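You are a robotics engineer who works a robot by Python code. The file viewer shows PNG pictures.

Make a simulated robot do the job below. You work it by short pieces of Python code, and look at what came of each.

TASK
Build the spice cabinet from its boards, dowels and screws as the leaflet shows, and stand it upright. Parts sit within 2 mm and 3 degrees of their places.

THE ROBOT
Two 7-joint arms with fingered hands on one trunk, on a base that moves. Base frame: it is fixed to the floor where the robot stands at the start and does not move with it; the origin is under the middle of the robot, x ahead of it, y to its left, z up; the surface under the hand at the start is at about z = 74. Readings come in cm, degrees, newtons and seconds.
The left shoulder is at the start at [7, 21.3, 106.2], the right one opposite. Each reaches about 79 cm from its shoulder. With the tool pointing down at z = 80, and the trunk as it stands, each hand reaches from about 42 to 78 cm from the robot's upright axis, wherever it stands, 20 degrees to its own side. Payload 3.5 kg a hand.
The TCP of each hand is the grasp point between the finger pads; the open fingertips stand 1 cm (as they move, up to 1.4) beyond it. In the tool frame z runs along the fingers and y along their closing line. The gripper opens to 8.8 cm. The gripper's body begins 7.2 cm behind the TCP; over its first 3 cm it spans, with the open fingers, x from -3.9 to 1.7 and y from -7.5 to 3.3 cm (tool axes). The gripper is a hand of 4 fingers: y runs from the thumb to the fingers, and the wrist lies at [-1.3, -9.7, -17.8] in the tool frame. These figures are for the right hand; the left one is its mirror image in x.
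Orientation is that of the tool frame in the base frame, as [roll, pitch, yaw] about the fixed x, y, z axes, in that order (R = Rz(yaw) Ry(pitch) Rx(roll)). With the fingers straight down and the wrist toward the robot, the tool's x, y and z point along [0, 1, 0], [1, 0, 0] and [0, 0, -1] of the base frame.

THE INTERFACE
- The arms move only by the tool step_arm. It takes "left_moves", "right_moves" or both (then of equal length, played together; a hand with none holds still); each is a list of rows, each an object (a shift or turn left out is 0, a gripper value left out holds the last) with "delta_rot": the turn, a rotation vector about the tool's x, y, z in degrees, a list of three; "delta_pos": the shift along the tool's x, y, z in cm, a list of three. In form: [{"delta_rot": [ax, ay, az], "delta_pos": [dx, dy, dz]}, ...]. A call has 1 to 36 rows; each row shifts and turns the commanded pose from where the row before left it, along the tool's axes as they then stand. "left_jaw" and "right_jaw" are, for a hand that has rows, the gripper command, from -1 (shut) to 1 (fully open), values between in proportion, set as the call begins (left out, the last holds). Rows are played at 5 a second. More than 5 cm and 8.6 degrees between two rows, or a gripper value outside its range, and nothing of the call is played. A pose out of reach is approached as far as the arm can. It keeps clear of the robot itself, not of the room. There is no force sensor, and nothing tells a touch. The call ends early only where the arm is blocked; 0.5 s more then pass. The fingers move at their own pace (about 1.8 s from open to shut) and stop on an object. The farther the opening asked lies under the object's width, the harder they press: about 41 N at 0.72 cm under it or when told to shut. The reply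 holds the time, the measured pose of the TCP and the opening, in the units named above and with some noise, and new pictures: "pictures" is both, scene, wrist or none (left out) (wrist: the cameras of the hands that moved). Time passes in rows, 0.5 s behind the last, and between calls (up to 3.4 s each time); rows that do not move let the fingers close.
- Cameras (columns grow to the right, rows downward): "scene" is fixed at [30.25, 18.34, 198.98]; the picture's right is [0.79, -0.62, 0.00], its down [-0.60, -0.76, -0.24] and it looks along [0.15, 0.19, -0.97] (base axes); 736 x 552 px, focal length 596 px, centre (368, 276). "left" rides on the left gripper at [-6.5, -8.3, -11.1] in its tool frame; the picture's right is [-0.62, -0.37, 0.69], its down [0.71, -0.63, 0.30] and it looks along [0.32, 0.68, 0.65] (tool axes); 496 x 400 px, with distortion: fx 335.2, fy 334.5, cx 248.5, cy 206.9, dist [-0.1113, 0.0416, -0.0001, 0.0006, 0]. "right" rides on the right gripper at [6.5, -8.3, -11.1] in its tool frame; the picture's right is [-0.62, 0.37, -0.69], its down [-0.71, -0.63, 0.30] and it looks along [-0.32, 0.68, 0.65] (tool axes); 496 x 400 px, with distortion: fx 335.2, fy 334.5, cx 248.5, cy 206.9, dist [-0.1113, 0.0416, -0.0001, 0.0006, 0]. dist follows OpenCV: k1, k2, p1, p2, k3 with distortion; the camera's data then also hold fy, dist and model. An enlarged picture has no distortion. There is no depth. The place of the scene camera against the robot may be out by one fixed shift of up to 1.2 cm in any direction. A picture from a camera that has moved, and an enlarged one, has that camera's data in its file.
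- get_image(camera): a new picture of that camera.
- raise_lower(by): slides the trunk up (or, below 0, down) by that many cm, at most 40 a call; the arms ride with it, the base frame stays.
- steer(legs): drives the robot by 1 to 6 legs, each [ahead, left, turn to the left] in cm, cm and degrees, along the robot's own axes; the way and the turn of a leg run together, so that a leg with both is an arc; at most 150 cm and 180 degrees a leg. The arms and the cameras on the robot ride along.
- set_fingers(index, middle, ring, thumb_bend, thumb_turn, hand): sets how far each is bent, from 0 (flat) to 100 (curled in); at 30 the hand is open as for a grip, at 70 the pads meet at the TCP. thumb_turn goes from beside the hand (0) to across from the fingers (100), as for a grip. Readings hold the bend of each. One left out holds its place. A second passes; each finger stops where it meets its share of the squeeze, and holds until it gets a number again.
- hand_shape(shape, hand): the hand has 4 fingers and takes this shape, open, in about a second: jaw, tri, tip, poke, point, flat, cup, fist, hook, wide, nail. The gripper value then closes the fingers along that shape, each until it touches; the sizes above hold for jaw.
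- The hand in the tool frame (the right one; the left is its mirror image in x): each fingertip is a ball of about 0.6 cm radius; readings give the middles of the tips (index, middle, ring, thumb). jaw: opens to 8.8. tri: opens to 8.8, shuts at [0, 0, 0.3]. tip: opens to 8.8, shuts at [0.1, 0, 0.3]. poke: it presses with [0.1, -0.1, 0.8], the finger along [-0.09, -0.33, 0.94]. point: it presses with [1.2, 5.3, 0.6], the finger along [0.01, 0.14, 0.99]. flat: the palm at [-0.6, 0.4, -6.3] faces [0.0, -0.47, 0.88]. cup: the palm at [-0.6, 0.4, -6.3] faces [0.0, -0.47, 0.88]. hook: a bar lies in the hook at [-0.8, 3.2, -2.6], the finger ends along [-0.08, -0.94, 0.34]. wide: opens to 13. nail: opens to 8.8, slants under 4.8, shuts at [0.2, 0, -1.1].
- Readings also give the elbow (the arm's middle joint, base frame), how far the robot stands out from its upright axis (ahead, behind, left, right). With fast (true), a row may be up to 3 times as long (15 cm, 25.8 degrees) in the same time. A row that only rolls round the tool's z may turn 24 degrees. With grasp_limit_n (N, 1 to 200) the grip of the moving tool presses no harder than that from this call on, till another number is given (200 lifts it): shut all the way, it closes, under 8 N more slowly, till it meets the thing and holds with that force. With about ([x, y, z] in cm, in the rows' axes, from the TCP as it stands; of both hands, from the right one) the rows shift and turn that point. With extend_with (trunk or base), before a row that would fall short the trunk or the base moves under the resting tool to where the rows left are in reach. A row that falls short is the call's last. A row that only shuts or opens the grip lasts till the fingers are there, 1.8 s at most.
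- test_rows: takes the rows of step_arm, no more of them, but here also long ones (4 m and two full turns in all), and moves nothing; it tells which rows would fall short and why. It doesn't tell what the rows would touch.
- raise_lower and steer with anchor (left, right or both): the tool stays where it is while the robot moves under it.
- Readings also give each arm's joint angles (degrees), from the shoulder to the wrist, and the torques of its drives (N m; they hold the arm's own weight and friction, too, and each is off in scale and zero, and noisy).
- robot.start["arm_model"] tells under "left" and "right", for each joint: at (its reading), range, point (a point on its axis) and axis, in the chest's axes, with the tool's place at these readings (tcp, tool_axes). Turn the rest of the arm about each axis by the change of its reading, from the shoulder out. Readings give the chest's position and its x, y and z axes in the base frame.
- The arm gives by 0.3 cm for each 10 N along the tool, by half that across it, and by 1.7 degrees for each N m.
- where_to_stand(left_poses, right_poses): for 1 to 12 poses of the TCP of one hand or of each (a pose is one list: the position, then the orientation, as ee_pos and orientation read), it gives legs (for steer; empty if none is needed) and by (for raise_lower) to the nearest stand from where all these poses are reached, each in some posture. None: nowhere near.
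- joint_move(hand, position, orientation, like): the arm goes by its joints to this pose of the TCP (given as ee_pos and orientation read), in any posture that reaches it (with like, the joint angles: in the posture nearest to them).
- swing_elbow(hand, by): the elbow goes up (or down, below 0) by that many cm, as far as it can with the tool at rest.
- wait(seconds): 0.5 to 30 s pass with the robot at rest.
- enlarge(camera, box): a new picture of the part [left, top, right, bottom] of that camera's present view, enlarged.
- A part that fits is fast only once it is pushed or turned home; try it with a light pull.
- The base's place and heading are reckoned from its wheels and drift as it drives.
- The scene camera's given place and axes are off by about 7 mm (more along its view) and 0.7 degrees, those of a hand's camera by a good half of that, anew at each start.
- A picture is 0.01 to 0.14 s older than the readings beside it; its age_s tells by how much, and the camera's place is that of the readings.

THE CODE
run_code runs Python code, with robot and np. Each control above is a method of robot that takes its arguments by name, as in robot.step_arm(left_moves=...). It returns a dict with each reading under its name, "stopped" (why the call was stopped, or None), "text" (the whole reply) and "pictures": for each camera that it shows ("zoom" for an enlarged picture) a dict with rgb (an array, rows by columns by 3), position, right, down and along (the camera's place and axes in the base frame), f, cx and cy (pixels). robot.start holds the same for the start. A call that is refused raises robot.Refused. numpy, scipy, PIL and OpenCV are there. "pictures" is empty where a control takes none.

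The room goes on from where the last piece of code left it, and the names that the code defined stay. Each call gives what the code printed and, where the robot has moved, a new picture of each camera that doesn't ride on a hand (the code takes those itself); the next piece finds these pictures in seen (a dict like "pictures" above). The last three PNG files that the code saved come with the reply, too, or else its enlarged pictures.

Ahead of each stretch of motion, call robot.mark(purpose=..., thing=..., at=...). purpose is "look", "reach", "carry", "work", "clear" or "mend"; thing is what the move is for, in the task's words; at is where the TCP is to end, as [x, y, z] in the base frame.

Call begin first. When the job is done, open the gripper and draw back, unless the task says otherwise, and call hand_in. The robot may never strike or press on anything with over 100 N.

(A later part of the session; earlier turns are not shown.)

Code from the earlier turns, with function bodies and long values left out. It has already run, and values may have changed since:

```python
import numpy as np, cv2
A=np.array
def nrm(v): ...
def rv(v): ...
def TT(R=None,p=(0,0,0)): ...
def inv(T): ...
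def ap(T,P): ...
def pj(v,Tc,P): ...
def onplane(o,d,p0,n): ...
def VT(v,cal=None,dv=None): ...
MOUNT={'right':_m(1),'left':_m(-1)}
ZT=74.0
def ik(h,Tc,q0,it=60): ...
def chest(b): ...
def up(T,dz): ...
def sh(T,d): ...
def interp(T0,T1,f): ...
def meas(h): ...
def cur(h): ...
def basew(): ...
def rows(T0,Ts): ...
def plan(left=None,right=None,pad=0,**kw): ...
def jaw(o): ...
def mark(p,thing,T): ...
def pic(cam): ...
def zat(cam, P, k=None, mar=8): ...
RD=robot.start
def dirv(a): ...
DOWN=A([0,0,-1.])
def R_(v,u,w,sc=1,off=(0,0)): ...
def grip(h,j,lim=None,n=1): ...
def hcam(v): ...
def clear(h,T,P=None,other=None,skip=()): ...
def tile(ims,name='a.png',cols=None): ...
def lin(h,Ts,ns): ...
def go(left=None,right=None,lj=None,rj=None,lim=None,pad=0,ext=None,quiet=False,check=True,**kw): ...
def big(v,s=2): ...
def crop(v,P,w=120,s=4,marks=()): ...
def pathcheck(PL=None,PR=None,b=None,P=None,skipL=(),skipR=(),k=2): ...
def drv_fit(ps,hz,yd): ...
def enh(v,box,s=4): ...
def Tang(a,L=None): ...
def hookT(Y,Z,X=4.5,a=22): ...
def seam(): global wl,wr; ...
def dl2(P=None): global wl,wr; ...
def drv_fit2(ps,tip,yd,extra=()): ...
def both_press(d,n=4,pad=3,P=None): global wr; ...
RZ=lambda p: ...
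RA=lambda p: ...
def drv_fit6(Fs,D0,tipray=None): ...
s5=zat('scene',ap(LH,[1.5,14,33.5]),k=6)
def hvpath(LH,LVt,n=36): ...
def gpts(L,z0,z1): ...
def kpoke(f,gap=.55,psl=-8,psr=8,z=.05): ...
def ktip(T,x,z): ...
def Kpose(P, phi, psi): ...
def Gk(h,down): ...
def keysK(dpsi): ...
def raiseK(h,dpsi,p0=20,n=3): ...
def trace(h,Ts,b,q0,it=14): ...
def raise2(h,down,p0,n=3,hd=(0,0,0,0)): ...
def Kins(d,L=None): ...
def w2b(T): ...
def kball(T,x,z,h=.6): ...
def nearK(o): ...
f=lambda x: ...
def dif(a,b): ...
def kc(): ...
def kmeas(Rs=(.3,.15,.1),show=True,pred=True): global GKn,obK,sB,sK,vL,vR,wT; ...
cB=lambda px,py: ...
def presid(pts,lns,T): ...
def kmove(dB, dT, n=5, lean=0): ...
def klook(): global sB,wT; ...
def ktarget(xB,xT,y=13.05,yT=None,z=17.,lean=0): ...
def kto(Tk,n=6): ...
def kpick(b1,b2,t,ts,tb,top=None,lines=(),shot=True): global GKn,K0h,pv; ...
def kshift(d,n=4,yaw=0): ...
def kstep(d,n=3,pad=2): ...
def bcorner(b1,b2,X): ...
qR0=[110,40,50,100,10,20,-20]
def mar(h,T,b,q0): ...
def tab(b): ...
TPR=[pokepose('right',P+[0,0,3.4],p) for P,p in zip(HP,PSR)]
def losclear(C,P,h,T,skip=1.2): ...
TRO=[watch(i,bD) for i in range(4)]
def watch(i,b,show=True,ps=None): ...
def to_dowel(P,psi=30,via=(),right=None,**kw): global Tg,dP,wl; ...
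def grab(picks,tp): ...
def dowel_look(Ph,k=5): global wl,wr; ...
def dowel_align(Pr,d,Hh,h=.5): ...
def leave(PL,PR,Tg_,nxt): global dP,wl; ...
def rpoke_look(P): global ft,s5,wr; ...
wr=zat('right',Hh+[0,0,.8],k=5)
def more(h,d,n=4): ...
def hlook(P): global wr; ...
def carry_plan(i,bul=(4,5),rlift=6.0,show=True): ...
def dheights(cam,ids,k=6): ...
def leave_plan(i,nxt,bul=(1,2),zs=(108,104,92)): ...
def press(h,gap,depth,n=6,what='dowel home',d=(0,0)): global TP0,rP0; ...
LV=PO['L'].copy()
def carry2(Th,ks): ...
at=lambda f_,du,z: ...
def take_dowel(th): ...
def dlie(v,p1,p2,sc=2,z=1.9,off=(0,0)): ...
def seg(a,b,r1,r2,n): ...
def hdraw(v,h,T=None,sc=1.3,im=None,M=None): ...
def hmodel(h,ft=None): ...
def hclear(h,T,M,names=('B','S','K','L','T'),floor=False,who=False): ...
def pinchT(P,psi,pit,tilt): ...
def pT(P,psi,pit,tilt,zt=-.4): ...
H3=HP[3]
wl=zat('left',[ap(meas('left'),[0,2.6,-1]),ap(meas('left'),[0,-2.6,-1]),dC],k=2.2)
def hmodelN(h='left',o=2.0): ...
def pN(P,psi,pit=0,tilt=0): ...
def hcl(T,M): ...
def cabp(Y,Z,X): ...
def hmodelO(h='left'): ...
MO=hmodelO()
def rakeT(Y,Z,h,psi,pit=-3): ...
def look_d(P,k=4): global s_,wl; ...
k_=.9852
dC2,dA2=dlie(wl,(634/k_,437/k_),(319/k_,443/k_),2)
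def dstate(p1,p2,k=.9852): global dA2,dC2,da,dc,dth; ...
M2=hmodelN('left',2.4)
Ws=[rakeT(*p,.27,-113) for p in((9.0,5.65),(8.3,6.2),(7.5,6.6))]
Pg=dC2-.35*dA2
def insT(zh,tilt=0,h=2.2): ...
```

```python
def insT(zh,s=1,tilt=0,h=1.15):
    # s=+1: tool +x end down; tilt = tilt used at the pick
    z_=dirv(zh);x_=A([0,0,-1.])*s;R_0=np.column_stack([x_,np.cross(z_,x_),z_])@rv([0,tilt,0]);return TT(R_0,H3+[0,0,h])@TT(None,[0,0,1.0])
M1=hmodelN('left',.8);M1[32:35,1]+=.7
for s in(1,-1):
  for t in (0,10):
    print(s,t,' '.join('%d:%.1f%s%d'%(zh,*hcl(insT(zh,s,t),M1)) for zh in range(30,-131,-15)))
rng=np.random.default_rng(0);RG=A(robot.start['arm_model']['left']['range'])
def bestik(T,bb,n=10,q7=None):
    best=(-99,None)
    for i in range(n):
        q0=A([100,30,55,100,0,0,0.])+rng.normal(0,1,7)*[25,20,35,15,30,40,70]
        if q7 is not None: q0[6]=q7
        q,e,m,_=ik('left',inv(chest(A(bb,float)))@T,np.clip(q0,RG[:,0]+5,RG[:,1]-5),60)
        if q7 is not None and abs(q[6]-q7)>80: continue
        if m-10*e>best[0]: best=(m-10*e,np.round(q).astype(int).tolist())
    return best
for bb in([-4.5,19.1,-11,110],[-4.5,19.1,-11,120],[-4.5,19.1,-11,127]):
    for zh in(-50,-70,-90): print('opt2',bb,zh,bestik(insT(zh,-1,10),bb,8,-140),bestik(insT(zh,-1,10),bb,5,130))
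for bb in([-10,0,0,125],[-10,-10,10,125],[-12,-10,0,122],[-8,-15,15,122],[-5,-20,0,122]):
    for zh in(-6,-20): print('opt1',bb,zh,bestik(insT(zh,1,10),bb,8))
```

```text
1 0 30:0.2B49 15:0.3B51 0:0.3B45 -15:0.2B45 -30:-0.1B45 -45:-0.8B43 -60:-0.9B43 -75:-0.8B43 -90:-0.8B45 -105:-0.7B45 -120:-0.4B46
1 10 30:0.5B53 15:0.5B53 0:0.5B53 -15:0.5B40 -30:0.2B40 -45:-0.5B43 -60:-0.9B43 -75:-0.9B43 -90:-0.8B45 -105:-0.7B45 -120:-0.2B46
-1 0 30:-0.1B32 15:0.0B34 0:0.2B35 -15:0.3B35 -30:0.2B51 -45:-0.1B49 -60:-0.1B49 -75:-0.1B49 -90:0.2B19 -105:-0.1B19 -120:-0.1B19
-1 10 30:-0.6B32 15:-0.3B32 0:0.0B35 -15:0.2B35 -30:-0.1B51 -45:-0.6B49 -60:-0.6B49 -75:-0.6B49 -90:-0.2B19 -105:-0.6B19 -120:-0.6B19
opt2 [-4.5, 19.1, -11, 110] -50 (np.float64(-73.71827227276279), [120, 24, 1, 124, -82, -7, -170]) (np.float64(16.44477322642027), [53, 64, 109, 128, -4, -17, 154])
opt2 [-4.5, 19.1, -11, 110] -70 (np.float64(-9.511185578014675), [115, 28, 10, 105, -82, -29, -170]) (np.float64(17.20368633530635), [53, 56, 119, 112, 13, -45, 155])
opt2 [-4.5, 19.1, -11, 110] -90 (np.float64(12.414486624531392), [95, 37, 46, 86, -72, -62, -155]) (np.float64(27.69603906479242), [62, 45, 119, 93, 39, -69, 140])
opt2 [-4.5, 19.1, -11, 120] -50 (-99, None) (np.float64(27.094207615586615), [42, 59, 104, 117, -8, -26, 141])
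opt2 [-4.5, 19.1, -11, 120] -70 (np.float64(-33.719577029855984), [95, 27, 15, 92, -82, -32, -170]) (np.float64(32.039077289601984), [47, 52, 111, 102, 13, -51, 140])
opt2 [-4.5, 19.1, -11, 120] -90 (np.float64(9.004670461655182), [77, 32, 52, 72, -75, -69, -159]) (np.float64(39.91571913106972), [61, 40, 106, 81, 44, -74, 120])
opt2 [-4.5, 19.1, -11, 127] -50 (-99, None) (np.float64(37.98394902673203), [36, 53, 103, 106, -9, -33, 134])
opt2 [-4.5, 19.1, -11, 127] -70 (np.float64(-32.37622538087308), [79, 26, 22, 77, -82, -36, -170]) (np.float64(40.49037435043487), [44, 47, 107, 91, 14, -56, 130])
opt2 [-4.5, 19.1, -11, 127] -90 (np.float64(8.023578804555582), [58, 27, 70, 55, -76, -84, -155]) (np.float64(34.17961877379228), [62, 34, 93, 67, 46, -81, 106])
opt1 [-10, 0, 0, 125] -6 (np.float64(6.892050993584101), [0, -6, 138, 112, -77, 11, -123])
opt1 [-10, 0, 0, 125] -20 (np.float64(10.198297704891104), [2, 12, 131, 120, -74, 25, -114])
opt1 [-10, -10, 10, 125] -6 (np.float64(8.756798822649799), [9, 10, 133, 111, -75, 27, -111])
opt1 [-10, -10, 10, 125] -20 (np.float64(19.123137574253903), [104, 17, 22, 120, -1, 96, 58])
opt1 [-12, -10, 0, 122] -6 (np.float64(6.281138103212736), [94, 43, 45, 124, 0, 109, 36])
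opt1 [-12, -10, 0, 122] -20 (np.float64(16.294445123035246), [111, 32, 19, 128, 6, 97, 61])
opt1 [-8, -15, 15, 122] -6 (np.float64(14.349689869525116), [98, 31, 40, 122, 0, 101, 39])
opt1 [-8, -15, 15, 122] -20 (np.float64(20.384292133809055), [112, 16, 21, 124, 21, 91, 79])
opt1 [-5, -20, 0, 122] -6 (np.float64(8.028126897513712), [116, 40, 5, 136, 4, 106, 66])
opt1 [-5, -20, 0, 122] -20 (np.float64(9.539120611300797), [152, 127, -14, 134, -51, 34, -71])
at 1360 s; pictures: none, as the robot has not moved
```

```python
Pg=dC2+.45*dA2
def pinchpose(h): return pN(A([*Pg[:2],ZT+2.1+h]),-122,2,5)
off=.33*LV[:3,2]-.2*LV[:3,1]
T0=cur('left');Wm=up(interp(T0,pinchpose(2.0),.4),.4)
print([hcl(sh(T,off),MO) for T in(Wm,)],[hcl(sh(pinchpose(h),off),M2) for h in(2,1,0)])
pathcheck(PL=A([Wm,pinchpose(2),pinchpose(1),pinchpose(0)]),k=1)
mark('mend','pinch the fallen dowel',pinchpose(0))
go(left=lin('left',[Wm],[2]),quiet=True)
go(left=lin('left',[pinchpose(1.9),pinchpose(1.5),pinchpose(.45)],[4,3,3]),lj=jaw(2.6),pad=1)
look_d([dC2+[0,0,.3],ap(meas('left'),[0,-2,-1]),ap(meas('left'),[0,2,-1])],k=3.5)
```

```text
[(0.4, 'S', 6)] [(0.0, 'S', 0), (0.0, 'S', 0), (0.0, 'S', 0)]
margin L [34, 30, 29, 29]
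margin R [40, 40, 40, 40]
world L [-1, -2, -2, -2]
world R [2, 2, 2, 2]
pair [3, 3, 4, 4]
left t 1364 p [45.48 10.24 75.59] dp [-0.01  0.05  0.2 ] dr [ 0.   -0.01  0.12] open 2.55 q [94, 14, 52, 72, 20, -38, -126] elb [ 36.  38. 110.]
picture scaled by 0.9852
[[-0.19, 1.88, -1.05], [0.68, -0.29, -4.04], [2.1, -0.61, -4.57], [-0.07, -2.01, -1.08]] 2.55 tips cab [[2.7, 8.89, 6.49], [2.6, 5.45, 8.3]]
at 1364 s; pictures: scene, a.png
```

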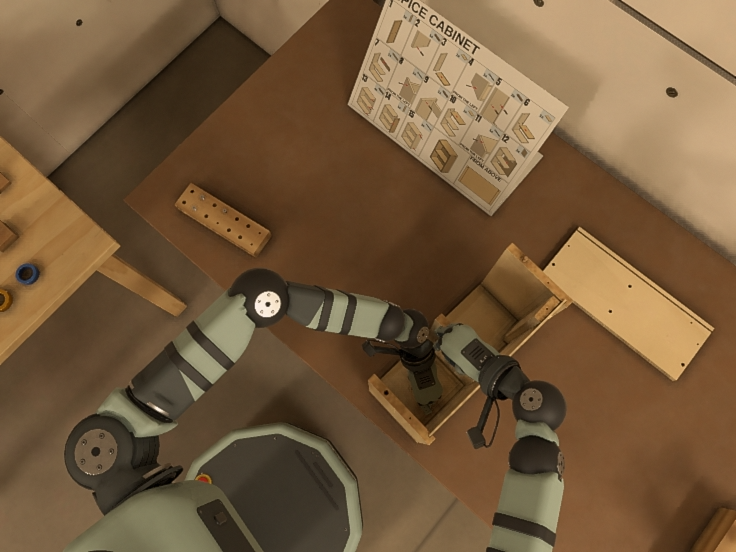

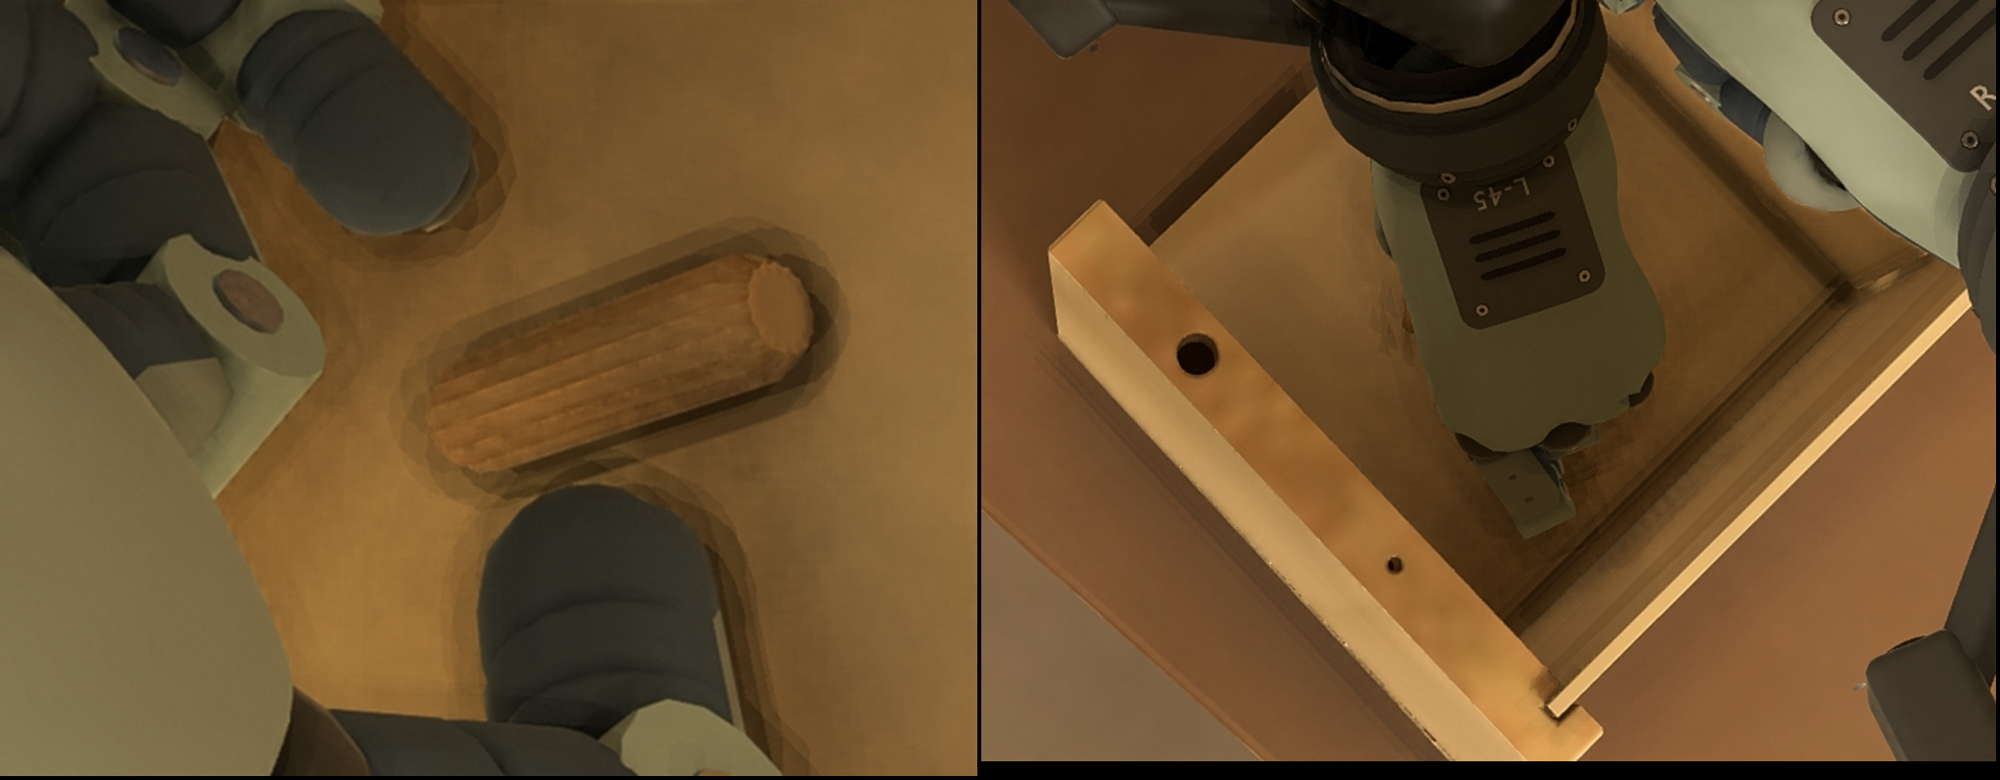

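```python
dstate((778,305),(455,423))
Tm=meas('left');ftm=A(RD['left_fingertips'])[[0,3]].mean(0);mid=ap(Tm,ftm)
print('dowel centre in tool',ap(inv(Tm),dC2).round(2),'axis',(Tm[:3,:3].T@dA2).round(2),'mid',ftm)
Pg=dC2+.42*dA2;d=Pg-mid;d[2]=(ZT+2.1-.2)-ap(cur('left'),ftm)[2];print(d.round(2))
go(left=lin('left',[sh(cur('left'),[d[0],d[1],d[2]*.5]),sh(cur('left'),d)],[2,2]),pad=1)
print('tips cab',ap(inv(LV)@meas('left'),A(RD['left_fingertips'])[[0,3]]).round(2).tolist())
look_d([dC2+[0,0,.3],ap(meas('left'),[0,-2,-1]),ap(meas('left'),[0,2,-1])],k=3.5)
```

```text
ends [1.9  5.63 6.24] [1.9  8.08 8.  ] len 3.01 centre [45.1  10.79 75.88] axis -60
centre [6.85 7.12] th 36 ball along 1.29 across 1.70
dowel centre in tool [-0.58 -0.26 -0.36] axis [0.88 0.47 0.09] mid [-0.13  -0.065 -1.065]
[-0.03 -0.02 -0.55]
left t 1366 p [45.45 10.17 75.04] dp [-0.   0.   0.2] dr [-0.05 -0.09  0.22] open 2.68 q [93, 14, 52, 71, 20, -38, -126] elb [ 36.  38. 110.]
tips cab [[2.23, 9.03, 6.38], [2.16, 5.53, 8.29]]
picture scaled by 0.9852
[[-0.24, 1.98, -1.13], [0.68, -0.29, -4.04], [2.1, -0.61, -4.57], [-0.05, -2.0, -1.18]] 2.68 tips cab [[2.23, 9.03, 6.38], [2.16, 5.53, 8.29]]
at 1366 s; pictures: scene, a.png
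```

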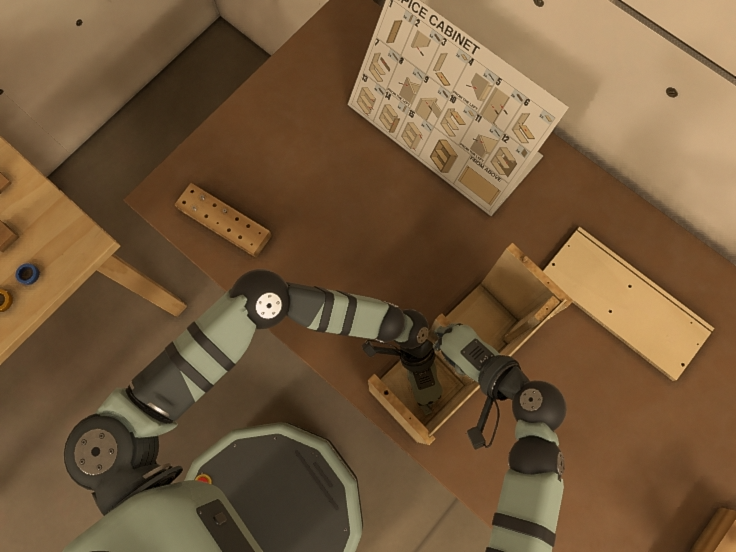

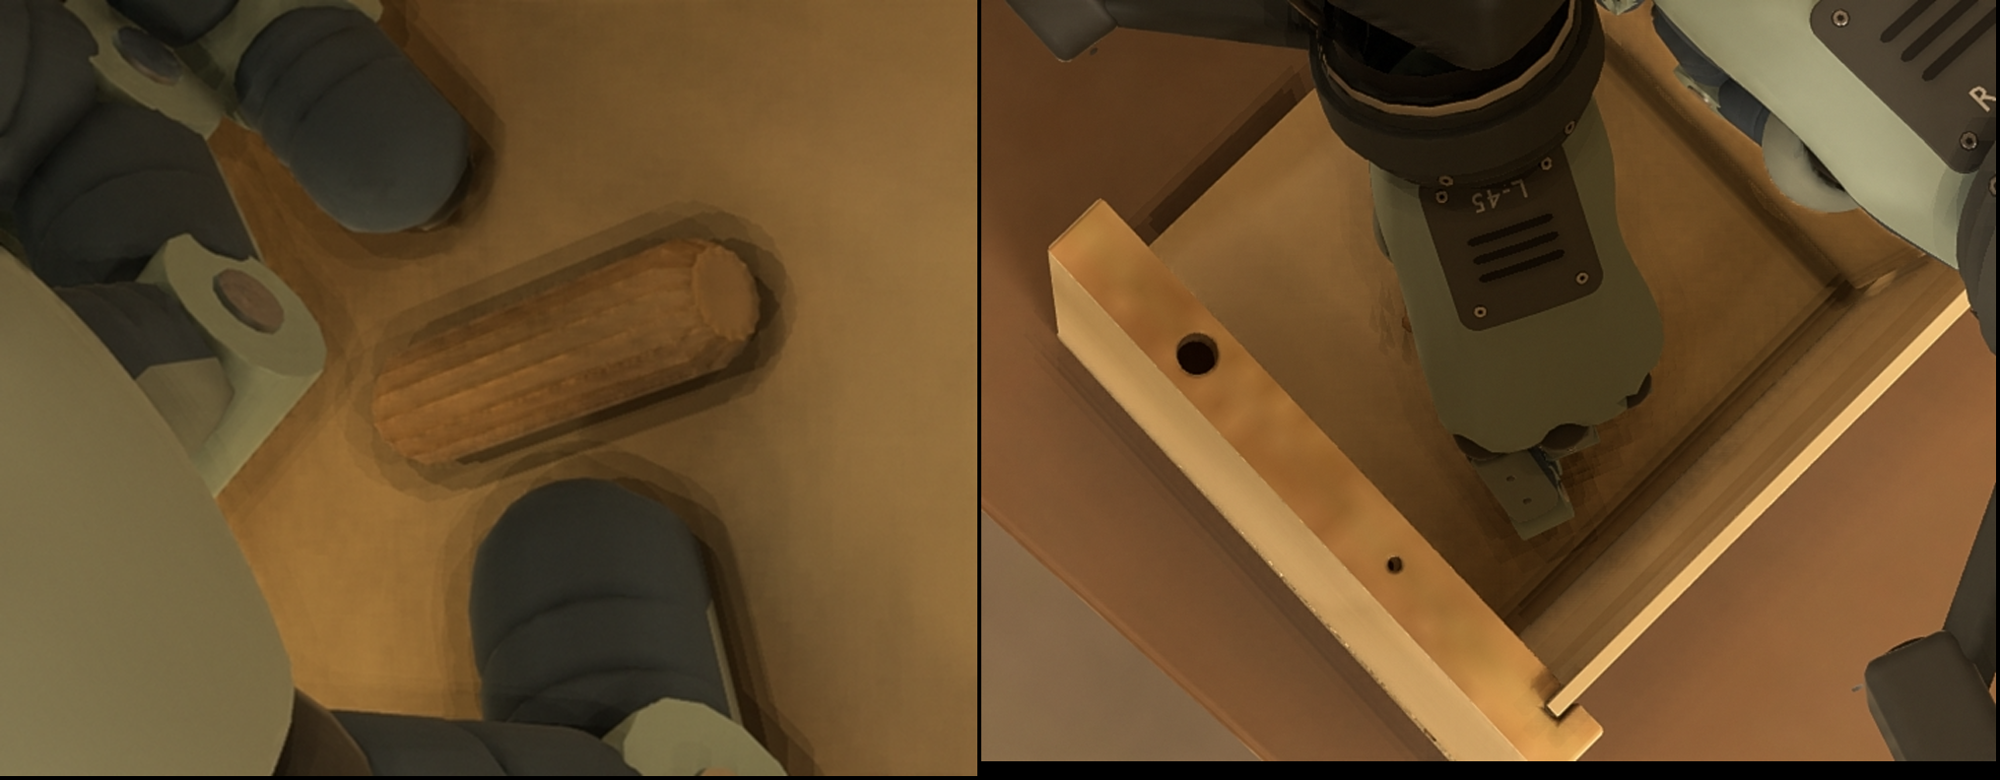

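```python
grip('left',-1,5)
look_d([dC2+[0,0,.3],ap(meas('left'),[0,-2,-1]),ap(meas('left'),[0,2,-1])],k=3.5)
```

```text
left open 1.76 [[-0.28, 1.2, -1.17], [0.68, -0.29, -4.04], [2.1, -0.61, -4.57], [-0.21, -1.51, -1.23]] [73.0, 93.0, 95.0, 50.0, 100.0]
picture scaled by 0.9852
[[-0.28, 1.2, -1.17], [0.68, -0.29, -4.04], [2.1, -0.61, -4.57], [-0.21, -1.51, -1.23]] 1.76 tips cab [[2.25, 8.33, 6.73], [2.22, 5.92, 7.98]]
at 1366 s; pictures: scene, a.png
```

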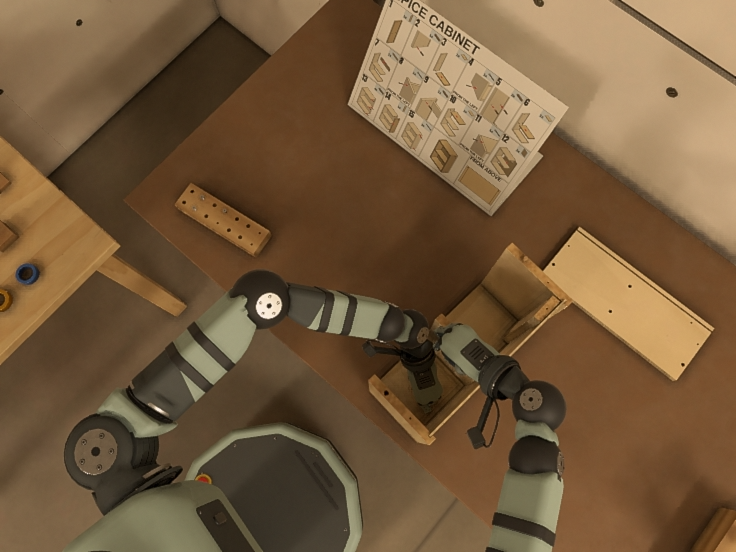

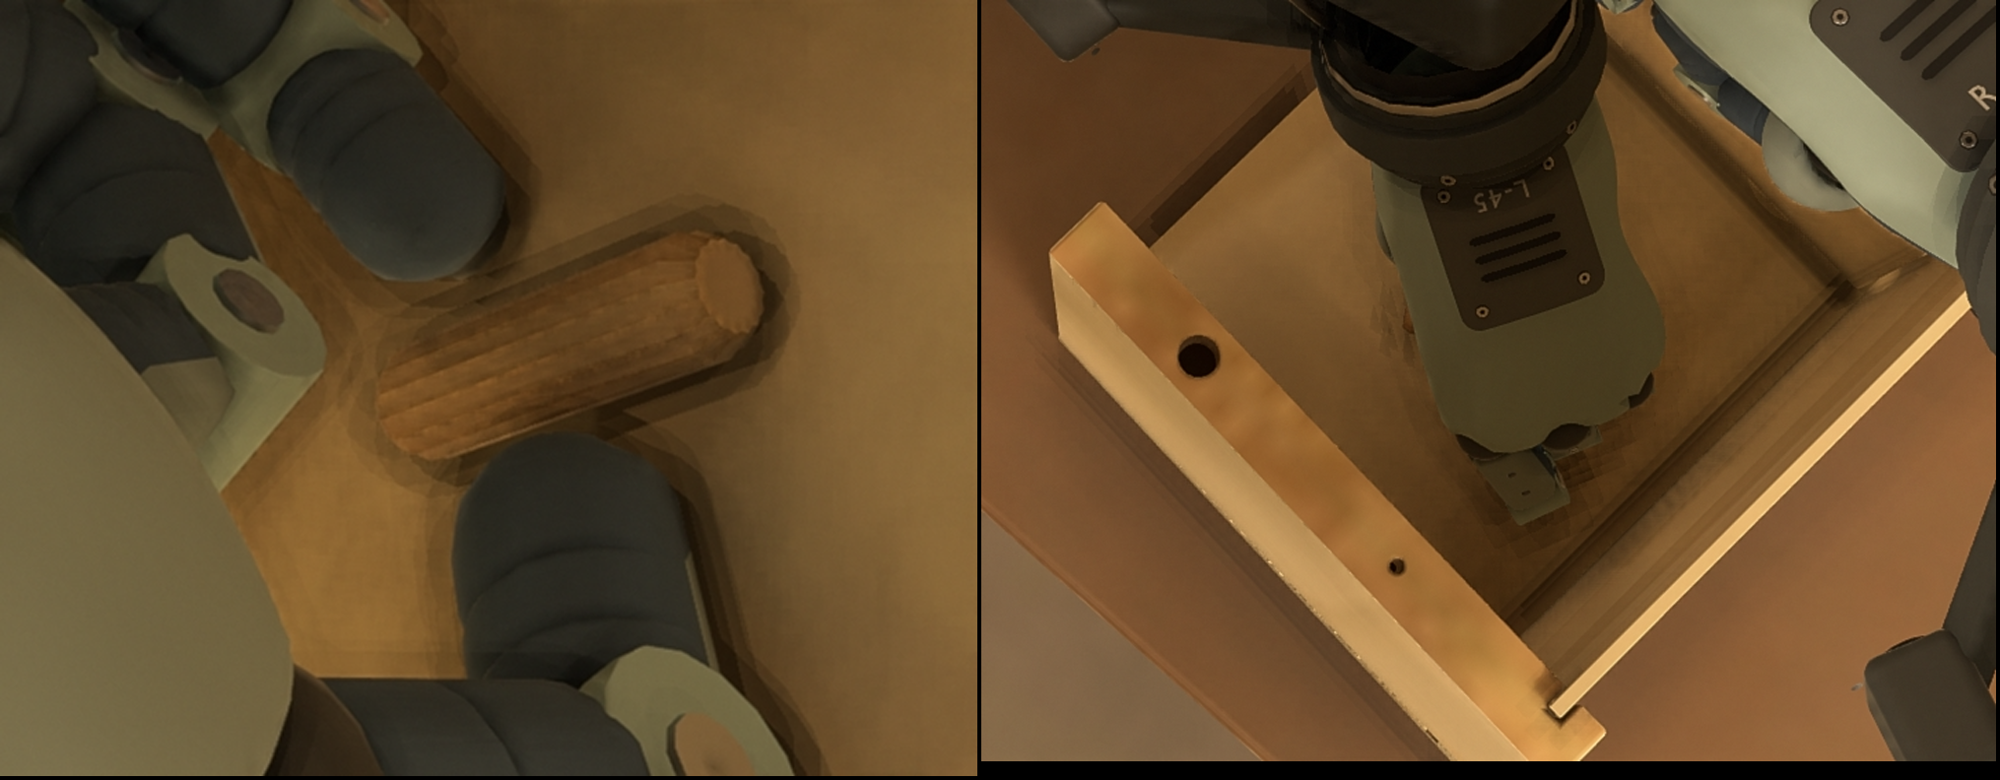

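```python
print(RD['time_s'])
go(left=lin('left',[cur('left'),up(cur('left'),.05)],[2,2]),pad=1,quiet=True);print(RD['time_s'])
look_d([dC2+[0,0,.3],ap(meas('left'),[0,-2,-1]),ap(meas('left'),[0,2,-1])],k=3.5)
```

```text
1366.4
1367.7
picture scaled by 0.9852
[[-0.37, 0.54, -1.06], [0.74, -0.26, -4.45], [2.08, -0.51, -5.0], [-0.17, -1.07, -1.26]] 0.38 tips cab [[2.1, 7.72, 6.91], [2.26, 6.35, 7.78]]
at 1368 s; pictures: scene, a.png
```

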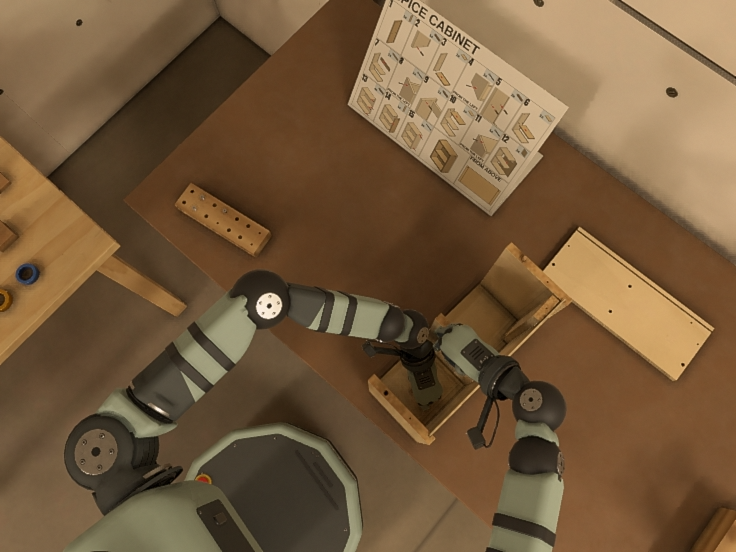

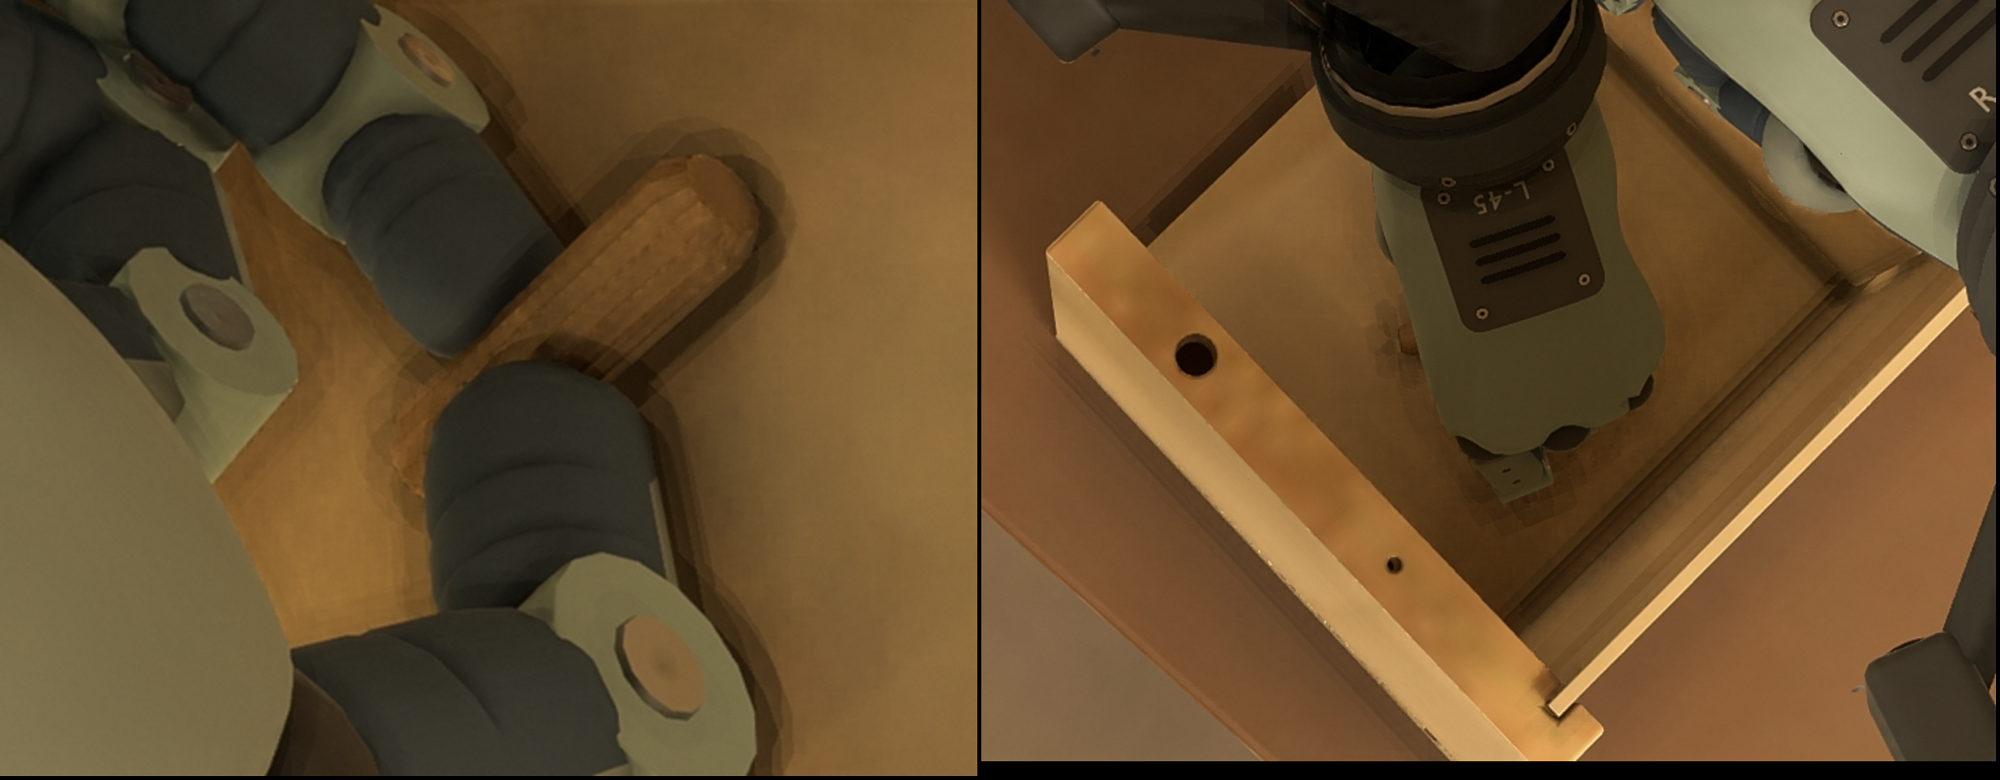

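```python
mark('mend','lift the dowel',up(cur('left'),1.6))
go(left=lin('left',[up(cur('left'),1.6)],[3]),pad=1)
look_d([ap(meas('left'),p) for p in([0,0,-.5],[0,-2,-1],[0,2,-1])],k=3.5)
```

```text
left t 1369 p [45.36 10.11 76.36] dp [-0.09 -0.06 -0.13] dr [ 0.   -0.01  0.22] open 0.15 q [94, 15, 55, 72, 23, -38, -127] elb [ 36.  39. 110.]
picture scaled by 0.9852
[[-0.38, 0.51, -0.95], [0.72, -0.19, -4.79], [2.09, -0.46, -5.38], [-0.17, -1.07, -1.26]] 0.15 tips cab [[3.31, 7.73, 6.83], [3.58, 6.38, 7.69]]
at 1369 s; pictures: scene, a.png
```

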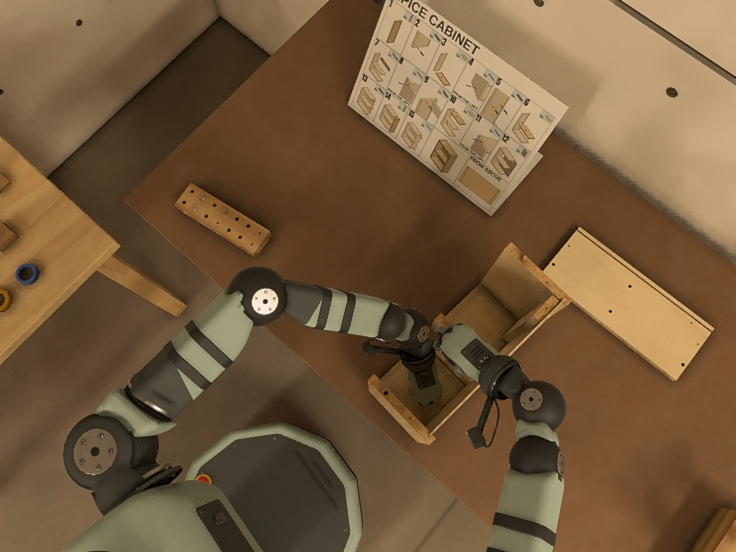

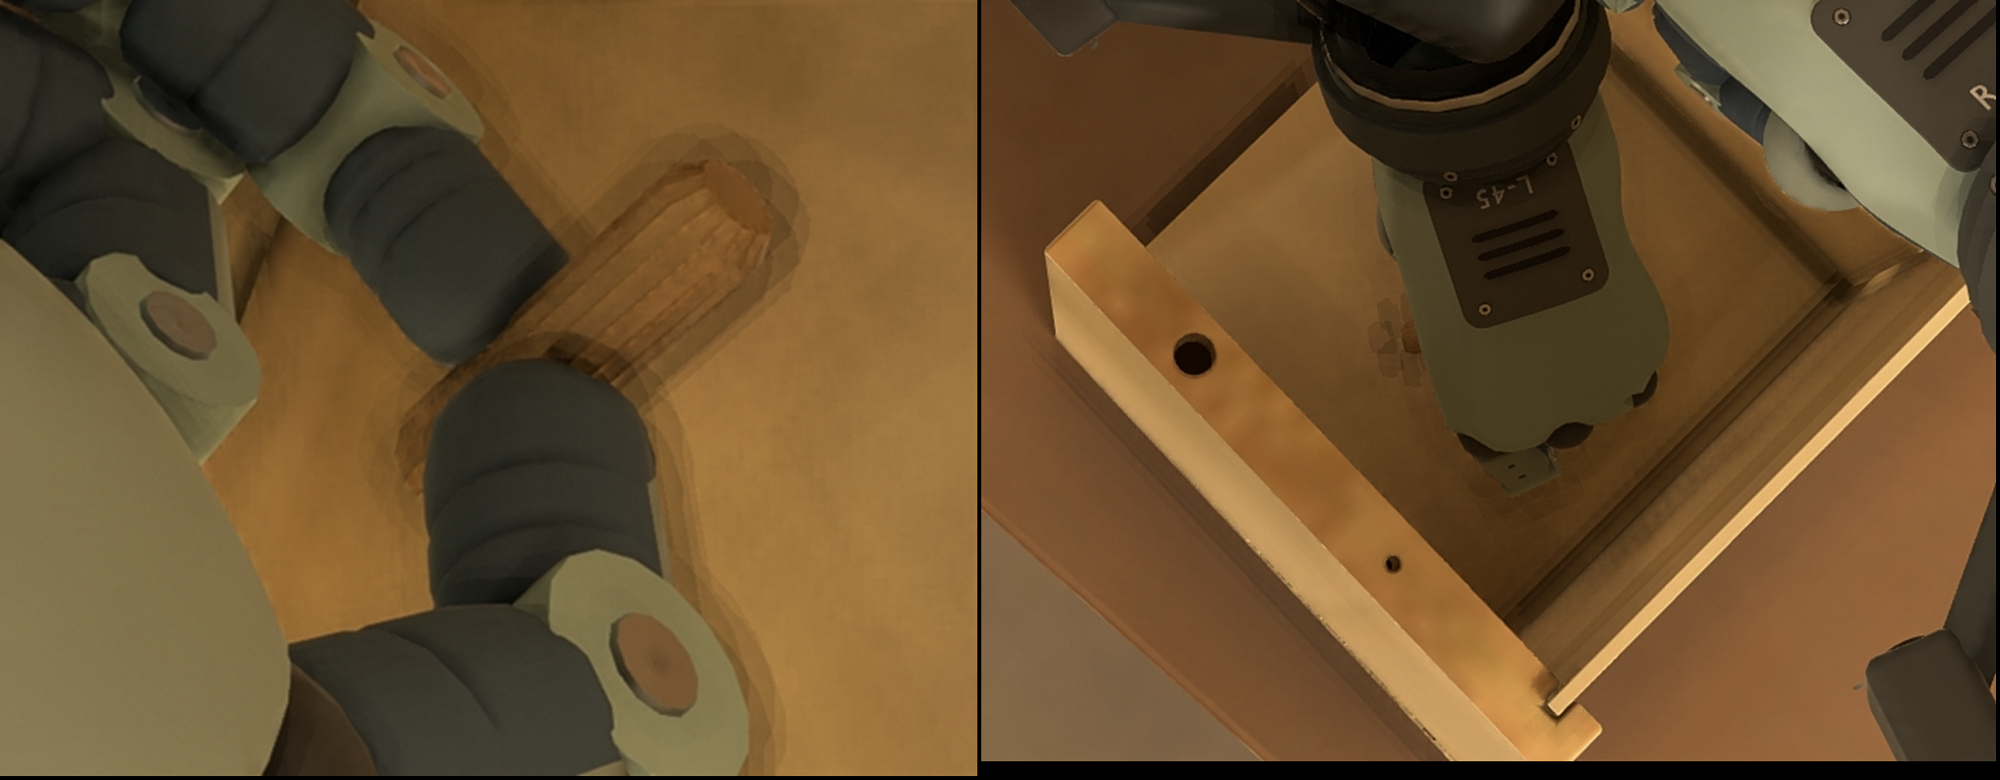

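```python
Tm=meas('left');Hc=hcam(wl)
for zf,zd in((-.85,-.65),(-.75,-.75),(-.95,-.55)):
    e1=ap(inv(Hc),onplane(*R_(wl,738/k_,197/k_,2),ap(Hc,[0,0,zf]),Hc[:3,2]));e2=ap(inv(Hc),onplane(*R_(wl,432/k_,463/k_,2),ap(Hc,[0,0,zd]),Hc[:3,2]))
    print(e1.round(2),e2.round(2),'len %.2f'%np.linalg.norm(e1-e2),nrm(e1-e2).round(3))
e1=ap(inv(Hc),onplane(*R_(wl,738/k_,197/k_,2),ap(Hc,[0,0,-.85]),Hc[:3,2]));e2=ap(inv(Hc),onplane(*R_(wl,432/k_,463/k_,2),ap(Hc,[0,0,-.65]),Hc[:3,2]))
dT=nrm(e1-e2);eT=e1
def ins2(zh,h):
    zt=A([0,0,1.]);zt=nrm(zt-(zt@dT)*dT);Rt=np.column_stack([dT,np.cross(zt,dT),zt]);Rw=np.column_stack([DOWN,np.cross(dirv(zh),DOWN),dirv(zh)]);R_0=Rw@Rt.T
    return TT(R_0,H3+[0,0,h]-R_0@eT)
M1[:,0]+=0
for zh in range(-120,-65,10): print(zh,hcl(ins2(zh,-.6),M1),bestik(ins2(zh,1),basew(),6,-140))
T0=cur('left')
for zh in(-95,-105):
    T1=sh(T0,[-.7,3.5,1]);T2=TT(interp(T0,ins2(zh,2),.15)[:3,:3],[43.5,22.5,82]);T3=TT(interp(T0,ins2(zh,2),.6)[:3,:3],[42,24.5,95]);T4=sh(ins2(zh,3),[.6,4,0]);T5=ins2(zh,1.5)
    PL=A(plan(left=[T1,T2,T3,T4,(T5,6)],v=14,w=30)['left']);print(len(PL),[hcl(sh(T,off),M1)[0] for T in PL]);pathcheck(PL=PL)
    r=robot.test_rows(left_moves=rows(cur('left'),list(PL)));print(r['text'][:300])
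```

```text
[-2.06 -0.45 -0.85] [ 0.93  0.05 -0.65] len 3.04 [-0.985 -0.162 -0.066]
[-2.02 -0.37 -0.75] [ 0.86 -0.04 -0.75] len 2.90 [-0.993 -0.115  0.   ]
[-2.1  -0.52 -0.95] [ 1.01  0.13 -0.55] len 3.20 [-0.971 -0.203 -0.125]
-120 (0.3, 'B', 19) (np.float64(4.660507996892685), [70, 26, 103, 66, -28, -110, -146])
-110 (0.3, 'B', 19) (np.float64(15.777993578029015), [70, 31, 97, 72, -49, -99, -133])
-100 (0.3, 'B', 19) (np.float64(20.303872752240824), [81, 37, 74, 79, -64, -81, -134])
-90 (0.0, 'B', 49) (np.float64(17.45327843049324), [96, 40, 50, 89, -67, -63, -145])
-80 (-0.3, 'B', 49) (np.float64(15.143081729241196), [108, 39, 32, 99, -69, -47, -154])
-70 (-0.2, 'B', 49) (np.float64(9.079803534763075), [116, 37, 19, 109, -71, -33, -163])
26 [0.6, 1.4, 2.1, 1.3, 0.6, 1.3, 2.7, 3.6, 4.2, 4.7, 5.2, 5.8, 6.2, 6.2, 5.7, 4.9, 4.1, 3.3, 3.1, 3.5, 4.0, 3.9, 3.3, 2.6, 2.2, 2.1]
margin L [32, 34, 36, 34, 30, 27, 25, 23, 22, 21, 20, 20, 19, 19]
margin R [40, 40, 40, 40, 40, 40, 40, 40, 40, 40, 40, 40, 40, 40]
world L [-1, 1, 0, -1, 0, 1, 2, 3, 2, 4, 4, 3, 2, 2]
world R [2, 2, 2, 2, 2, 2, 2, 2, 2, 2, 2, 2, 2, 2]
pair [3, 4, 8, 12, 12, 12, 12, 11, 8, 5, 4, 4, 5, 5]
every row is in reach
left fingertips at the last pose, as now bent (base frame): [[34.8, 21.1, 103.8], [35.4, 25.0, 104.4], [35.8, 25.7, 105.7], [36.4, 21.4, 103.6]]
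26 [0.6, 1.5, 2.1, 1.3, 0.5, 1.6, 3.0, 3.8, 4.5, 4.9, 5.4, 6.0, 6.3, 6.3, 5.9, 5.1, 4.3, 3.5, 3.2, 3.5, 3.9, 3.9, 3.4, 2.8, 2.4, 2.2]
margin L [32, 34, 37, 34, 30, 27, 26, 25, 24, 25, 21, 21, 24, 24]
margin R [40, 40, 40, 40, 40, 40, 40, 40, 40, 40, 40, 40, 40, 40]
world L [-1, 1, -1, -1, 0, 1, 3, 3, 3, 4, 4, 3, 2, 2]
world R [2, 2, 2, 2, 2, 2, 2, 2, 2, 2, 2, 2, 2, 2]
pair [3, 4, 8, 12, 12, 12, 12, 11, 7, 5, 4, 4, 3, 3]
every row is in reach
left fingertips at the last pose, as now bent (base frame): [[34.8, 21.2, 103.8], [36.1, 25.0, 104.4], [36.5, 25.6, 105.7], [36.4, 21.2, 103.6]]
at 1369 s; pictures: scene
```

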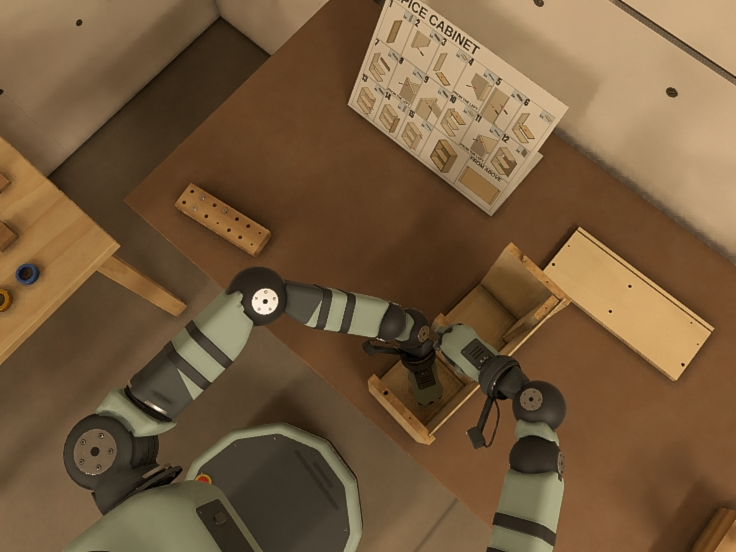

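```python
vr_=pic('right');print(pj(vr_,VT(vr_),A([H3,H3+[0,0,2],H3+[0,0,4.5],H3+[-1.5,0,0]])).round(0))
Tr=cur('right');Cr=Tr@MOUNT['right'];print('cam-hole',(Cr[:3,3]-H3).round(1),Cr[:3,2].round(2))
for dv in([0,0,0],[-1,0,0],[0,-1.5,0],[-2,-2,0],[-2,-2,1],[-3,-3,0]):
  for a in(0,6,10):
    axs=nrm(np.cross(Cr[:3,2],nrm(H3+[0,0,1]-Cr[:3,3])));Rr=rv(axs*a);T=TT(Rr@Tr[:3,:3],Cr[:3,3]+Rr@(Tr[:3,3]-Cr[:3,3])+dv)
    c=ap(inv(T@MOUNT['right']),A([H3,H3+[0,0,4]]));px=c[:,:2]/c[:,2:]*335+[248,207]
    print(dv,a,px.round(0).tolist(),'clear %.1f pair %.1f mar %.0f'%(clear('right',T),clear('right',T,other=ins2(-101,0)),mar('right',T,basew(),qR0)),T[:3,3].round(1))
```

```text
[[ 20. 127.]
 [ 41.  93.]
 [ 72.  45.]
 [-13. 103.]]
cam-hole [  3.4 -12.5  10.3] [ 0.41  0.81 -0.42]
[0, 0, 0] 0 [[3.0, 113.0], [52.0, 34.0]] clear 2.3 pair 2.0 mar 39 [ 49.9  12.8 102.5]
[0, 0, 0] 6 [[51.0, 135.0], [96.0, 60.0]] clear 2.5 pair 0.7 mar 37 [ 48.5  13.2 101.8]
[0, 0, 0] 10 [[79.0, 147.0], [122.0, 76.0]] clear 2.5 pair -0.3 mar 36 [ 47.6  13.3 101.5]
[-1, 0, 0] 0 [[28.0, 131.0], [78.0, 57.0]] clear 2.2 pair 1.6 mar 41 [ 48.9  12.8 102.5]
[-1, 0, 0] 6 [[72.0, 150.0], [119.0, 80.0]] clear 2.4 pair 0.0 mar 39 [ 47.5  13.2 101.8]
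[-1, 0, 0] 10 [[99.0, 162.0], [144.0, 94.0]] clear 2.4 pair -1.2 mar 37 [ 46.6  13.3 101.5]
[0, -1.5, 0] 0 [[25.0, 101.0], [71.0, 27.0]] clear 0.9 pair 0.9 mar 40 [ 49.9  11.3 102.5]
[0, -1.5, 0] 6 [[70.0, 122.0], [113.0, 53.0]] clear 1.0 pair 1.0 mar 38 [ 48.5  11.7 101.8]
[0, -1.5, 0] 10 [[98.0, 135.0], [139.0, 69.0]] clear 1.0 pair 0.1 mar 37 [ 47.6  11.8 101.5]
[-2, -2, 0] 0 [[73.0, 128.0], [121.0, 65.0]] clear 0.2 pair 0.2 mar 44 [ 47.9  10.8 102.5]
[-2, -2, 0] 6 [[113.0, 147.0], [158.0, 86.0]] clear 0.3 pair -0.5 mar 42 [ 46.5  11.2 101.8]
[-2, -2, 0] 10 [[137.0, 159.0], [181.0, 99.0]] clear 0.3 pair -1.5 mar 41 [ 45.6  11.3 101.5]
[-2, -2, 1] 0 [[62.0, 142.0], [108.0, 82.0]] clear 0.8 pair 0.8 mar 44 [ 47.9  10.8 103.5]
[-2, -2, 1] 6 [[103.0, 160.0], [146.0, 103.0]] clear 0.6 pair 0.1 mar 42 [ 46.5  11.2 102.8]
[-2, -2, 1] 10 [[128.0, 171.0], [169.0, 115.0]] clear 0.5 pair -1.0 mar 41 [ 45.6  11.3 102.5]
[-3, -3, 0] 0 [[100.0, 134.0], [147.0, 76.0]] clear -0.7 pair -0.7 mar 47 [ 46.9   9.8 102.5]
[-3, -3, 0] 6 [[137.0, 152.0], [182.0, 96.0]] clear -0.8 pair -1.5 mar 45 [ 45.5  10.2 101.8]
[-3, -3, 0] 10 [[161.0, 163.0], [204.0, 108.0]] clear -0.8 pair -2.6 mar 43 [ 44.6  10.3 101.5]
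at 1369 s; pictures: none, as the robot has not moved
```

```python
zh=-101;T0=cur('left')
T1=sh(T0,[-.4,3.5,1]);T2=TT(interp(T0,ins2(zh,2),.12)[:3,:3],[45,22.5,82]);T3=TT(interp(T0,ins2(zh,2),.6)[:3,:3],[42.5,24.5,95]);T4=sh(ins2(zh,3),[.6,4,0]);T5=ins2(zh,1.5)
PL=A(plan(left=[T1,T2,T3,T4,(T5,6)],v=14,w=30)['left']);cl=[hcl(sh(T,off),M1)[0] for T in PL];print(cl);assert min(cl)>.4
mark('carry','dowel to the bottom board',T5)
go(left=[T1,T2,T3,T4,(T5,6)],v=14,w=30,pad=1)
def look3():
    global wl,wr,s5
    Tm=meas('left');E=ap(Tm,eT);U=ap(Tm,eT-3*dT)
    wl=zat('left',[E,U,H3],k=4);wr=zat('right',[E,U,H3],k=4.5);s5=zat('scene',H3,k=6)
    tile([big(wl,2),big(wr,2)],'a.png');tile([crop(s5,H3,w=200,s=2.5,marks=[H3,U])],'b.png');print(RD['left_fingertips'],RD['left_opening'])
look3()
```

```text
[0.6, 1.2, 2.1, 2.1, 1.7, 2.1, 3.1, 3.7, 4.3, 4.8, 5.3, 5.9, 6.3, 6.5, 6.3, 5.8, 4.9, 4.1, 3.3, 3.2, 3.6, 4.0, 3.9, 3.3, 2.7, 2.3, 2.2]
left t 1374 p [ 38.84  14.04 104.19] dp [-0.02 -0.06  0.05] dr [-0.07 -0.07  0.31] open 0.18 q [81, 42, 83, 86, -32, -82, -157] elb [ 33.  52. 106.]
[[-0.33, 0.45, -0.97], [0.72, -0.19, -4.79], [2.09, -0.46, -5.38], [-0.17, -1.07, -1.26]] 0.18
at 1375 s; pictures: scene, a.png, b.png
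```

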